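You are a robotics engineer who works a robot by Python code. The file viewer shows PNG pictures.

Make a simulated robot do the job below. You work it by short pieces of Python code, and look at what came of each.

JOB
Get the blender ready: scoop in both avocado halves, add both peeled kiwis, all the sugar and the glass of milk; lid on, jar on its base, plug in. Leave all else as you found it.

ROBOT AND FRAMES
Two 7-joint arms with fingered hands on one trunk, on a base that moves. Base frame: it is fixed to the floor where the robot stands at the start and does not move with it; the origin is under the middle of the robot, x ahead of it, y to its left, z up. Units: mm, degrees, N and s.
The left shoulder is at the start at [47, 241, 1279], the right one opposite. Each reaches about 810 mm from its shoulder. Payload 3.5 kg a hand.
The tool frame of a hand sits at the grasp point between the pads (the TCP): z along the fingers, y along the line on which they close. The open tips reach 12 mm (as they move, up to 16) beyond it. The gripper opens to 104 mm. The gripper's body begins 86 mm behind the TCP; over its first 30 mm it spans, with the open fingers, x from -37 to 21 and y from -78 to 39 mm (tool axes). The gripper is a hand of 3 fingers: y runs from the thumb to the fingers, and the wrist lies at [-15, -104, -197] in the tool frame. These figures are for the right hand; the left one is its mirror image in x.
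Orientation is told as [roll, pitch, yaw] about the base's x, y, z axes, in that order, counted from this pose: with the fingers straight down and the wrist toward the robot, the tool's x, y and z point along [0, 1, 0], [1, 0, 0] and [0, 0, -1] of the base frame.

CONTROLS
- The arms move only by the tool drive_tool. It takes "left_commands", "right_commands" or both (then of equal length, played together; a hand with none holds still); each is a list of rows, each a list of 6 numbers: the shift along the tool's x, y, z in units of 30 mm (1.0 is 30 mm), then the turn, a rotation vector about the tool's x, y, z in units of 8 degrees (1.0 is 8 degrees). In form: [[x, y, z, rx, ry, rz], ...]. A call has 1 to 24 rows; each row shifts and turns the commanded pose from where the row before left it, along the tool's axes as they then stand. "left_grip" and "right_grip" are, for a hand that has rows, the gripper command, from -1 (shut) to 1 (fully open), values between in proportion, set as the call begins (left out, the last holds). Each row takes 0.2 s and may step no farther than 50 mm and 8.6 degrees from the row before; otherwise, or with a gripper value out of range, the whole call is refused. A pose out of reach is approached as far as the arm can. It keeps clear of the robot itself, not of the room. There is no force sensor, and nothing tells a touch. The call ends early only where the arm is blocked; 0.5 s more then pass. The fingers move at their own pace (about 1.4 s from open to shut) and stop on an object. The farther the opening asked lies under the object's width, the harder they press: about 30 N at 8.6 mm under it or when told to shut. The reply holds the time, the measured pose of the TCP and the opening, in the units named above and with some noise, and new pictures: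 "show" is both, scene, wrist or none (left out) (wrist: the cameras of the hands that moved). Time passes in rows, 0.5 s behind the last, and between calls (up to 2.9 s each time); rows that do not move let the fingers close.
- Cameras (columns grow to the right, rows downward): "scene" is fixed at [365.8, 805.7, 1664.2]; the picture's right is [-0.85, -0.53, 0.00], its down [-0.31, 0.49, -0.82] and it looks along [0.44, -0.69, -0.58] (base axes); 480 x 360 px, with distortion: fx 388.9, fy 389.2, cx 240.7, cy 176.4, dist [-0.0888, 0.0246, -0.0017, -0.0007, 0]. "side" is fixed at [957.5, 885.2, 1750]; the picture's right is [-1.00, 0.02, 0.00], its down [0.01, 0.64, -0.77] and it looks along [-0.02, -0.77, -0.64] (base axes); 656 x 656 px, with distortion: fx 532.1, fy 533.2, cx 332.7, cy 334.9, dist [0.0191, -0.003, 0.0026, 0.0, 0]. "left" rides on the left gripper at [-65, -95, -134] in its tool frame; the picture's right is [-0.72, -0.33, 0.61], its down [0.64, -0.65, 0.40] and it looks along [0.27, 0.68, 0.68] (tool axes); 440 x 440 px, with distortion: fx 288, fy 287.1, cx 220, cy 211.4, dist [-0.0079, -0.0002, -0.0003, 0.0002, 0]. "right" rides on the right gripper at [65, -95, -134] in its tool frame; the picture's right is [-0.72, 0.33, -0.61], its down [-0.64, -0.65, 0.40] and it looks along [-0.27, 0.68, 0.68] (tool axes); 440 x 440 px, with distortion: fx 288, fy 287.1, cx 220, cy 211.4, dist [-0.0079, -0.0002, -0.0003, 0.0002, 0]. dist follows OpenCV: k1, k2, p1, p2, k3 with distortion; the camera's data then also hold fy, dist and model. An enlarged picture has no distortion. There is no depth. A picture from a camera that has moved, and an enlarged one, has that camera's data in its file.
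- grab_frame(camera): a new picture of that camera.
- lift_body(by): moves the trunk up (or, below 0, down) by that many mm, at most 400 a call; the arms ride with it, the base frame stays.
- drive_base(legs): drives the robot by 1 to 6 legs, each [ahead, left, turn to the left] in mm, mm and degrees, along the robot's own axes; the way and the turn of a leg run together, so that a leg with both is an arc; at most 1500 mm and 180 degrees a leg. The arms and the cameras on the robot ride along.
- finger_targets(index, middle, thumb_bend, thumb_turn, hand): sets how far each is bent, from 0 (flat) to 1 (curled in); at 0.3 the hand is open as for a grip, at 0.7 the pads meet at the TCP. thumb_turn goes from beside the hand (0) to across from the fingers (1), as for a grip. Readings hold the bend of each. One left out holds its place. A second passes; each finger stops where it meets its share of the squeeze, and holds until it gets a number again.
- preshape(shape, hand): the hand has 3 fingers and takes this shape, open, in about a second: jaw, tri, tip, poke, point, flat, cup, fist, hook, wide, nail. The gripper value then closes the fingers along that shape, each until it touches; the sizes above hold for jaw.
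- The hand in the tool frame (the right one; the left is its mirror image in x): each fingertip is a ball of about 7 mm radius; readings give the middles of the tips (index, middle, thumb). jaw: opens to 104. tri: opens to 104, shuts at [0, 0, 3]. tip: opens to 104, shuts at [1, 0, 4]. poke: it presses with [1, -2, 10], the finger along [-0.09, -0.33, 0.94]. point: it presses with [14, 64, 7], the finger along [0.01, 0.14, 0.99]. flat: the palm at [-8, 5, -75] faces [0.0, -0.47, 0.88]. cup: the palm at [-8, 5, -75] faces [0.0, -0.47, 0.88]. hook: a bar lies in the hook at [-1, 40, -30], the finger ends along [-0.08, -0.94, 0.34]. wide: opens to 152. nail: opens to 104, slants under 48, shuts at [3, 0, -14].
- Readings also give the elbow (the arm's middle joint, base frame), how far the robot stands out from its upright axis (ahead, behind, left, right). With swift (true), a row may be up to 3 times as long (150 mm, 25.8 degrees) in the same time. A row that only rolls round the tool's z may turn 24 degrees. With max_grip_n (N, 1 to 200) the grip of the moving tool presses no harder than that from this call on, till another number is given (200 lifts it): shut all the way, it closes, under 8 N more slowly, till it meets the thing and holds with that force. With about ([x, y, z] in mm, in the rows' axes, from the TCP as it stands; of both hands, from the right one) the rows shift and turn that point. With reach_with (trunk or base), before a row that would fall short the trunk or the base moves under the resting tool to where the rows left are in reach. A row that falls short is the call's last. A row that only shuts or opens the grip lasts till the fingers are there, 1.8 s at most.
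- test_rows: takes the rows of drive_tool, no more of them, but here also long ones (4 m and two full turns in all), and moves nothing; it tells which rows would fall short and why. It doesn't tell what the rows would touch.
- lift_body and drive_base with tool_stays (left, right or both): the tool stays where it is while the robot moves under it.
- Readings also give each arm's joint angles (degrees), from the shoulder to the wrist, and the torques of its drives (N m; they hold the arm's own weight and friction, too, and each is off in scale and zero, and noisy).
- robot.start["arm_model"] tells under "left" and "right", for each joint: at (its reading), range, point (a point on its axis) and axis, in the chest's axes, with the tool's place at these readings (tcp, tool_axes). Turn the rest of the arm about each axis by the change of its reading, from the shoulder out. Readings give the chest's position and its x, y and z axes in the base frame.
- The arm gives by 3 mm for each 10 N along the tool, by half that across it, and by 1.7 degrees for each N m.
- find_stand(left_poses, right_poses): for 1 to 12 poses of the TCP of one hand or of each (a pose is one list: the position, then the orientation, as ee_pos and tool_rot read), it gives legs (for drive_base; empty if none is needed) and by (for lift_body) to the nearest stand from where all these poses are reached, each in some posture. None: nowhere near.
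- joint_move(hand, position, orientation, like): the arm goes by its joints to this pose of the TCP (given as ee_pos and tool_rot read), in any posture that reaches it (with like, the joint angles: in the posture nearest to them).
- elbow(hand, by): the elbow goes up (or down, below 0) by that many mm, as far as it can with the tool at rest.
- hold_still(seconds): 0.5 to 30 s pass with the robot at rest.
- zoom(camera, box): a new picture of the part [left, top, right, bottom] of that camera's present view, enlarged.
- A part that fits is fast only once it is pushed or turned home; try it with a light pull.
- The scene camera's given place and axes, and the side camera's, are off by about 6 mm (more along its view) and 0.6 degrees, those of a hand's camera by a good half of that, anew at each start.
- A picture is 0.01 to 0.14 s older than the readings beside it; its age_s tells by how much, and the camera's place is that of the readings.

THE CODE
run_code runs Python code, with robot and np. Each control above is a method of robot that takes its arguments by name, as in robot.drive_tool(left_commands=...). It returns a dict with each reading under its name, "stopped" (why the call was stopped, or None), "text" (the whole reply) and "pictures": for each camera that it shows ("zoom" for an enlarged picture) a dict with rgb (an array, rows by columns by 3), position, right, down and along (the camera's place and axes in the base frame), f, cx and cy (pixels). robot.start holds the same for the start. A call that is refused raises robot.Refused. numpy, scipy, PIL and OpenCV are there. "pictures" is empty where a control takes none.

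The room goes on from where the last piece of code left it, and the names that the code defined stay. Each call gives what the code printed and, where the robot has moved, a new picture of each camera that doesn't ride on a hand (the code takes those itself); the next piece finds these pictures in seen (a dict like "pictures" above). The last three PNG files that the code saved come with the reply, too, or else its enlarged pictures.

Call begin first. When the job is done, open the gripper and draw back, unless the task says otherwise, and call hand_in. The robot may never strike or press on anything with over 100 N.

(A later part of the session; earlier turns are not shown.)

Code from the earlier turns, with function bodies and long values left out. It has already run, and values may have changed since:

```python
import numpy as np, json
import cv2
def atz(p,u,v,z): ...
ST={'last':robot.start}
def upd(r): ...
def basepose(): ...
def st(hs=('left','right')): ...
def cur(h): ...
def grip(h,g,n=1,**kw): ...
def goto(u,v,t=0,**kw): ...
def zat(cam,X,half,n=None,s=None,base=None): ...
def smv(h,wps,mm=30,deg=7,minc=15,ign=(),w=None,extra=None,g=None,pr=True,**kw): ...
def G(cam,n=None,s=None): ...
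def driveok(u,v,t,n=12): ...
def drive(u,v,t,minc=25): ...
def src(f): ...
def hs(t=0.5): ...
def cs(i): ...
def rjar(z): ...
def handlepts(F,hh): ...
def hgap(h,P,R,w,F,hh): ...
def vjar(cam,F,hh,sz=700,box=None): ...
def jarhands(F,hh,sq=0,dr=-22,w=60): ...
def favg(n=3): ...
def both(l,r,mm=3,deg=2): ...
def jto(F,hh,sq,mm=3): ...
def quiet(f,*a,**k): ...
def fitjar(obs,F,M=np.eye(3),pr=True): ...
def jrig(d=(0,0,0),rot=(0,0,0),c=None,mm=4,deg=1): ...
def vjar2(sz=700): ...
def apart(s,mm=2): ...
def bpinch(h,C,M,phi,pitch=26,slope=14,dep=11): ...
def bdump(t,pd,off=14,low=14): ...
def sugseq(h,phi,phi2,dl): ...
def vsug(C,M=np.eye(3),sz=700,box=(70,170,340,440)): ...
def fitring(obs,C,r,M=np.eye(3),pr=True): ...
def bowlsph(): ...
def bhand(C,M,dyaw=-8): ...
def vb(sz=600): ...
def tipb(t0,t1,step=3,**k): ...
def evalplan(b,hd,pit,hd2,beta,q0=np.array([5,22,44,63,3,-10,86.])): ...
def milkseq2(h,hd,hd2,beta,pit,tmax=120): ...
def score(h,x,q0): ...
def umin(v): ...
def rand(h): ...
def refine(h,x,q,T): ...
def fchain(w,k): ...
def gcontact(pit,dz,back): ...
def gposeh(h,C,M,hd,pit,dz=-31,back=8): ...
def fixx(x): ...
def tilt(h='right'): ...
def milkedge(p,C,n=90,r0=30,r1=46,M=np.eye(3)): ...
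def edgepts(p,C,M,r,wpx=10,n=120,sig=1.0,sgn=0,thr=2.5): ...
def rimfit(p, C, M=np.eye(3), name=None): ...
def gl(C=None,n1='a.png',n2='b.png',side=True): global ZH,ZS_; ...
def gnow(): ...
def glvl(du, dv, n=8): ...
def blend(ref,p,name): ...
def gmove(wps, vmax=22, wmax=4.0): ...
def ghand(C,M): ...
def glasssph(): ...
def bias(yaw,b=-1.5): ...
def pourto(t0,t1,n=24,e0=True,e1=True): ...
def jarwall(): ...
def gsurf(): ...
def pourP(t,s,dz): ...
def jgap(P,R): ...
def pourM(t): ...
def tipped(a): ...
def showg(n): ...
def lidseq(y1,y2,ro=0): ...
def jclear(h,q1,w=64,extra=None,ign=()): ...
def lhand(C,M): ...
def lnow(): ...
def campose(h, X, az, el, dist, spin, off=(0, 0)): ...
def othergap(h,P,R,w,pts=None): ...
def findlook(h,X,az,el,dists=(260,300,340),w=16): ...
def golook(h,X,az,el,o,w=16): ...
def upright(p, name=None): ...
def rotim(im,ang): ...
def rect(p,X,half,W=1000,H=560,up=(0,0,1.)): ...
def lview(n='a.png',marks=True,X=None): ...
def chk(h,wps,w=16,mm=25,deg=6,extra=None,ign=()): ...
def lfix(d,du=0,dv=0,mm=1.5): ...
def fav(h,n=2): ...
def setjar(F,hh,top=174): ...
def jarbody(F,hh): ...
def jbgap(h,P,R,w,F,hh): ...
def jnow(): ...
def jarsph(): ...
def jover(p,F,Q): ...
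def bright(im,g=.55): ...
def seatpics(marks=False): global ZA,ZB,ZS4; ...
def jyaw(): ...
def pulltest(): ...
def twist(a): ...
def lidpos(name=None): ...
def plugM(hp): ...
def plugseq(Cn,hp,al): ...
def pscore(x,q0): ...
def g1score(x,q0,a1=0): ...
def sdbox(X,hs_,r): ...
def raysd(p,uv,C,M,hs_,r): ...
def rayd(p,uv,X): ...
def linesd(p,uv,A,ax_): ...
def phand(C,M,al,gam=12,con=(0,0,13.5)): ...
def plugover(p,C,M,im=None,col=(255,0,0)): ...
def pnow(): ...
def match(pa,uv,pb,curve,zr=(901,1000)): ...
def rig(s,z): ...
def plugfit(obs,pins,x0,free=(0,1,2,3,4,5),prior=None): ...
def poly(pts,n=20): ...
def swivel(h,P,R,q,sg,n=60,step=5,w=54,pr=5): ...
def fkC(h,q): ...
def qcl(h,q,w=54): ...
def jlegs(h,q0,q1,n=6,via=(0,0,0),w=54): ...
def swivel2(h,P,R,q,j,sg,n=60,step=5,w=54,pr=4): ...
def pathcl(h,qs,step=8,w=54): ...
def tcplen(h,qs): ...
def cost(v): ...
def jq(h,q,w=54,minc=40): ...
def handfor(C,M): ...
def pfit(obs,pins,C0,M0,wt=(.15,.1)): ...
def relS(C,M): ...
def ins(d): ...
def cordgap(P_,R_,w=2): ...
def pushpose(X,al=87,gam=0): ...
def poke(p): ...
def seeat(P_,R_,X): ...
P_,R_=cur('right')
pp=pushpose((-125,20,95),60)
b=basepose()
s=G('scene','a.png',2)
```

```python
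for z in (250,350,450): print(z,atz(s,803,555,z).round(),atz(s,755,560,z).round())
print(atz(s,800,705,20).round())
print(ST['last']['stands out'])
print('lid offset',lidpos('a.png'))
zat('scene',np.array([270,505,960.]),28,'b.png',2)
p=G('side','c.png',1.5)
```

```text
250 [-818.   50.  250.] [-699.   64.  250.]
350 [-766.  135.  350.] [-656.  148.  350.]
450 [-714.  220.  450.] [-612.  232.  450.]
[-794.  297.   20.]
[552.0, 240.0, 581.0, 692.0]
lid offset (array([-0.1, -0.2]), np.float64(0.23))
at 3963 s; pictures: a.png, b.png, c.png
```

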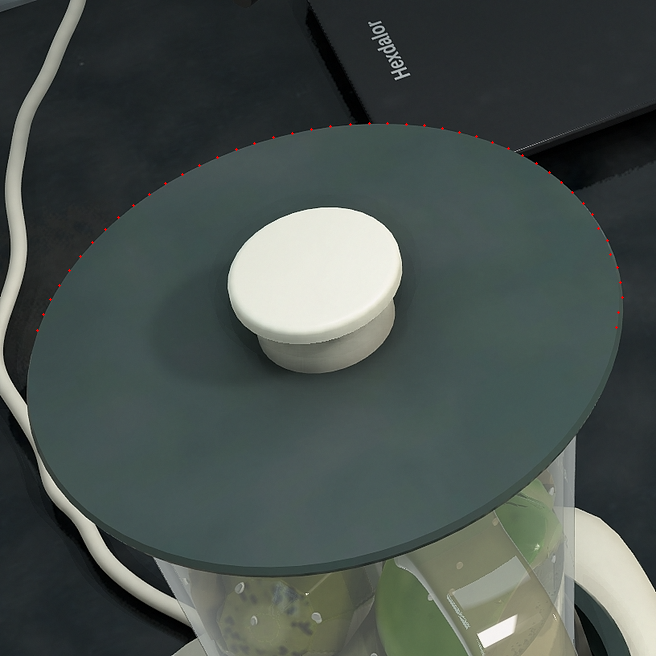

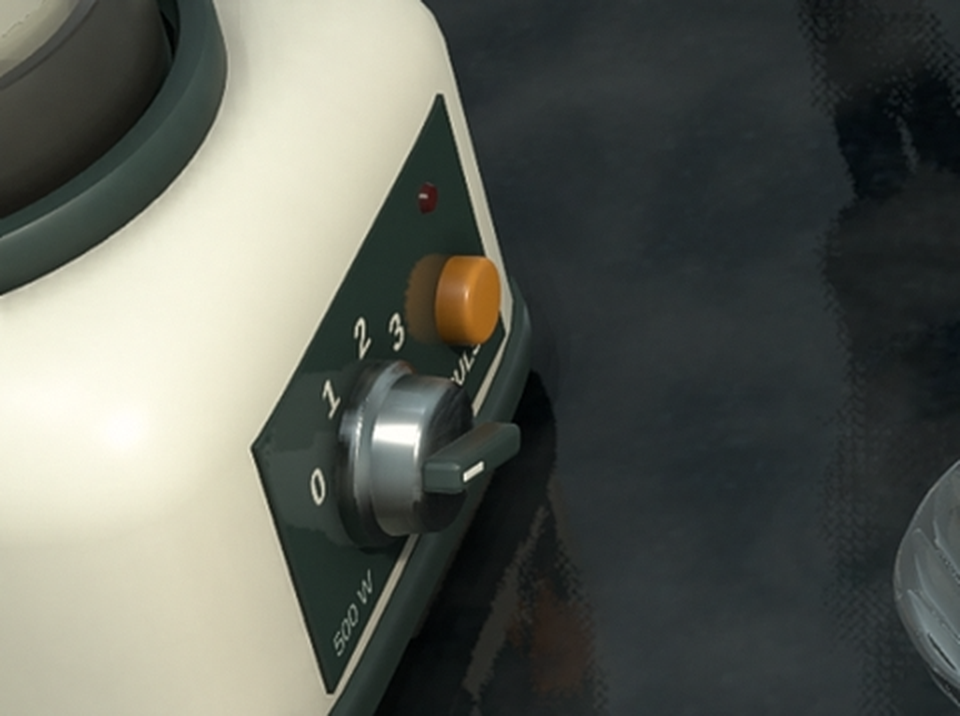

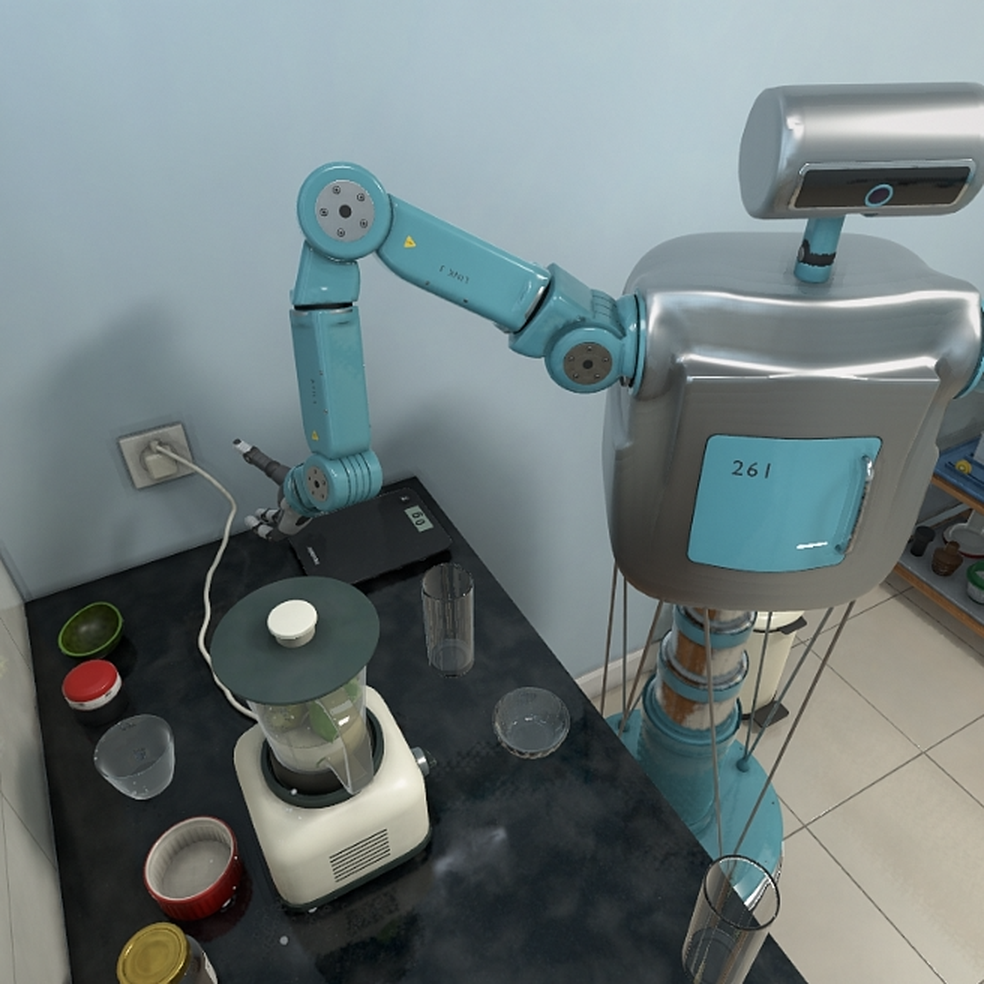

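```python
b=basepose(); drive(b[0]-150,b[1]+45,b[2]); grip('left',1,1); hs(2); st()
p=G('side',None,1); s=G('scene',None,1)
S0=robot.start['pictures']
cv2.imwrite('a.png',np.hstack([np.asarray(S0['side']['rgb']),np.asarray(p['rgb'])]).astype('uint8')[...,::-1])
cv2.imwrite('b.png',cv2.resize(np.hstack([np.asarray(S0['scene']['rgb']),np.asarray(s['rgb'])]).astype('uint8')[...,::-1],None,fx=1.5,fy=1.5))
pd=zat('side',np.array([377,-5,1080.]),30,'c.png',1)
```

```text
drive clearance (80, 'glassB')
t 3972.2 base [-443.   506.1   56.2] chest [-430.4  521.7 1307.8] trunk [-402.0, 353.0]
left [-381.8 1063.9 1224.9] rpy [ -0.1 -25.2  36.1] w 103.5 jaw q [ 45.5  62.4 -20.7 126.3  57.7 -65.8  28.2] elb [-768.8  918.9 1214.8]
right [ 144.   171.8 1095.9] rpy [ 19.6  89.8 133.2] w 96.8 jaw q [  1.2 125.2 -61.1 124.9  57.9 -68.1 -17.3] elb [   6.7  276.5 1461. ]
at 3972 s; pictures: scene, side, a.png, b.png, c.png
```

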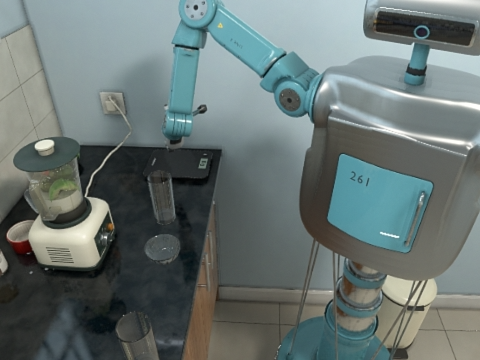

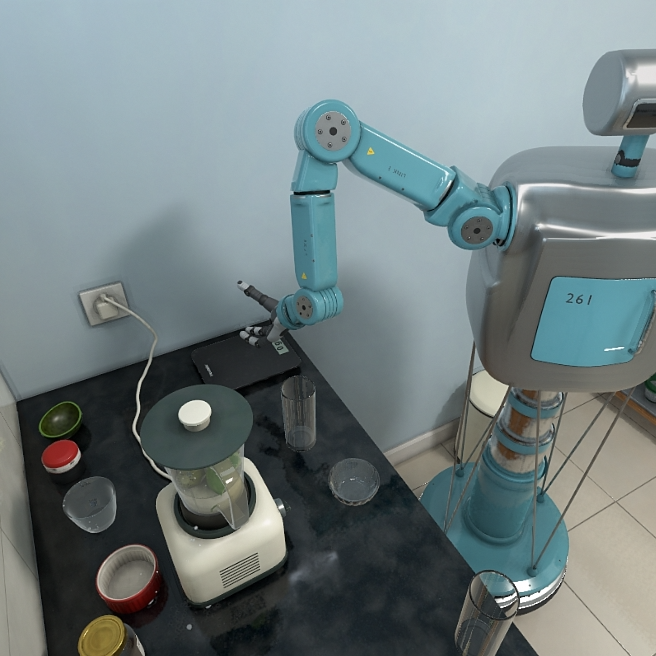

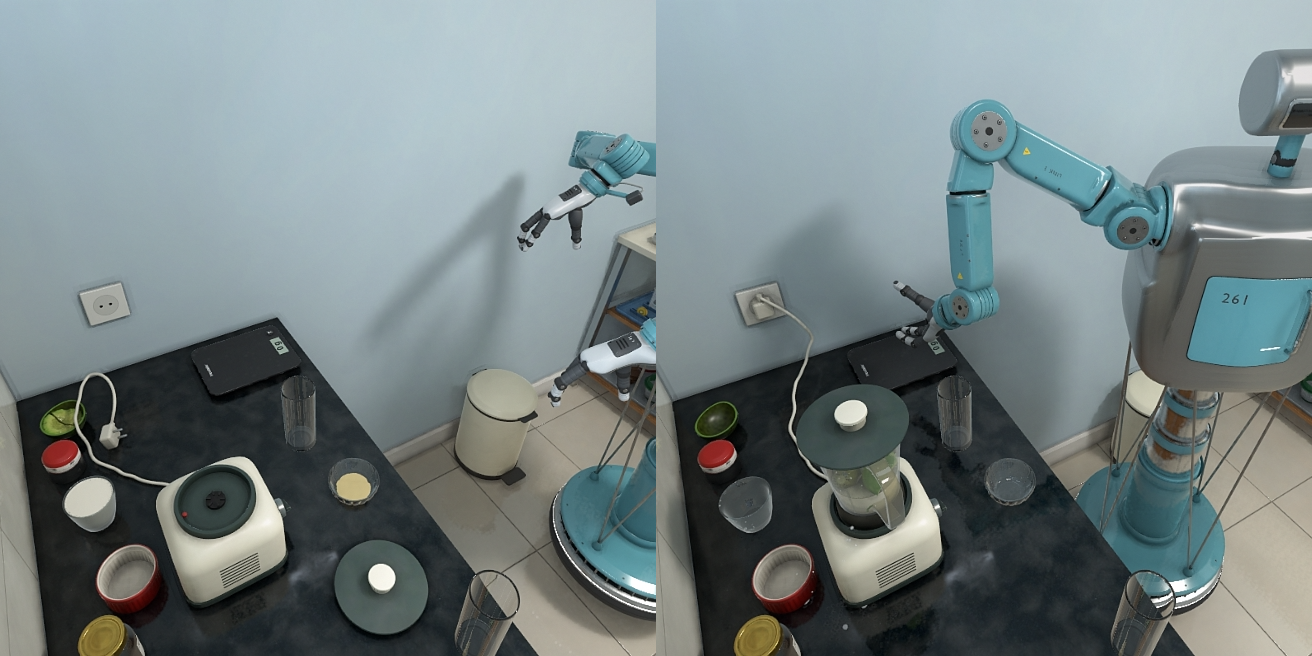

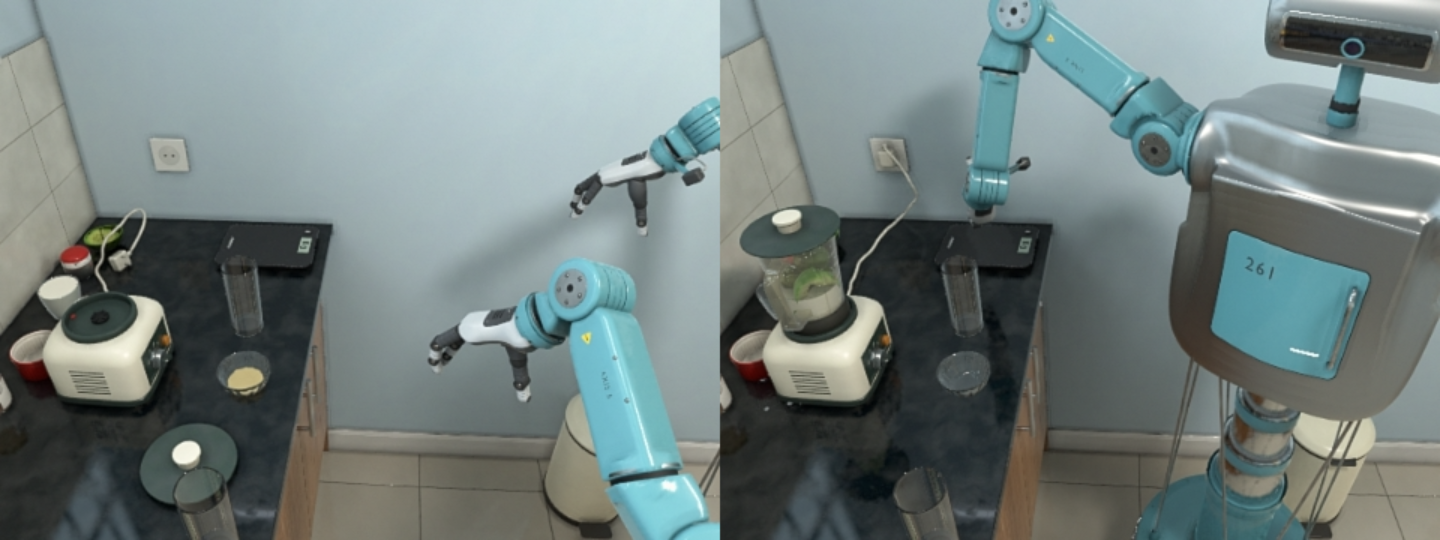

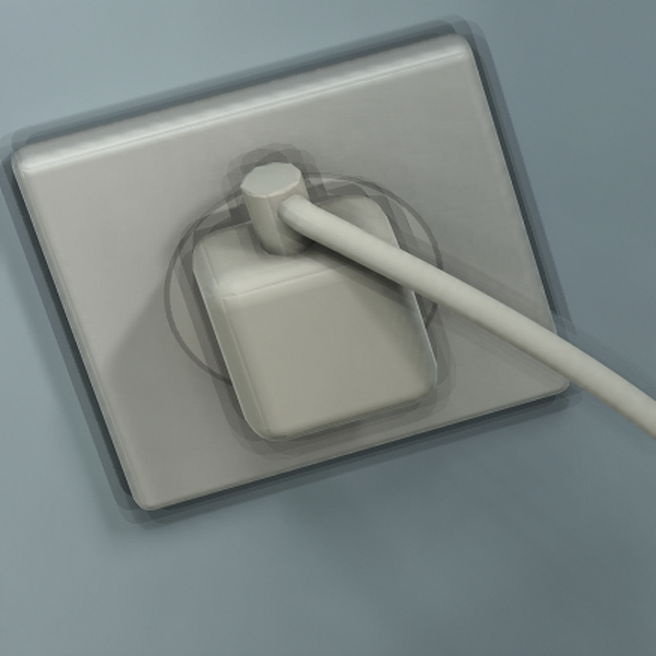

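Request:
hand_in()

```text
Handed in.
```

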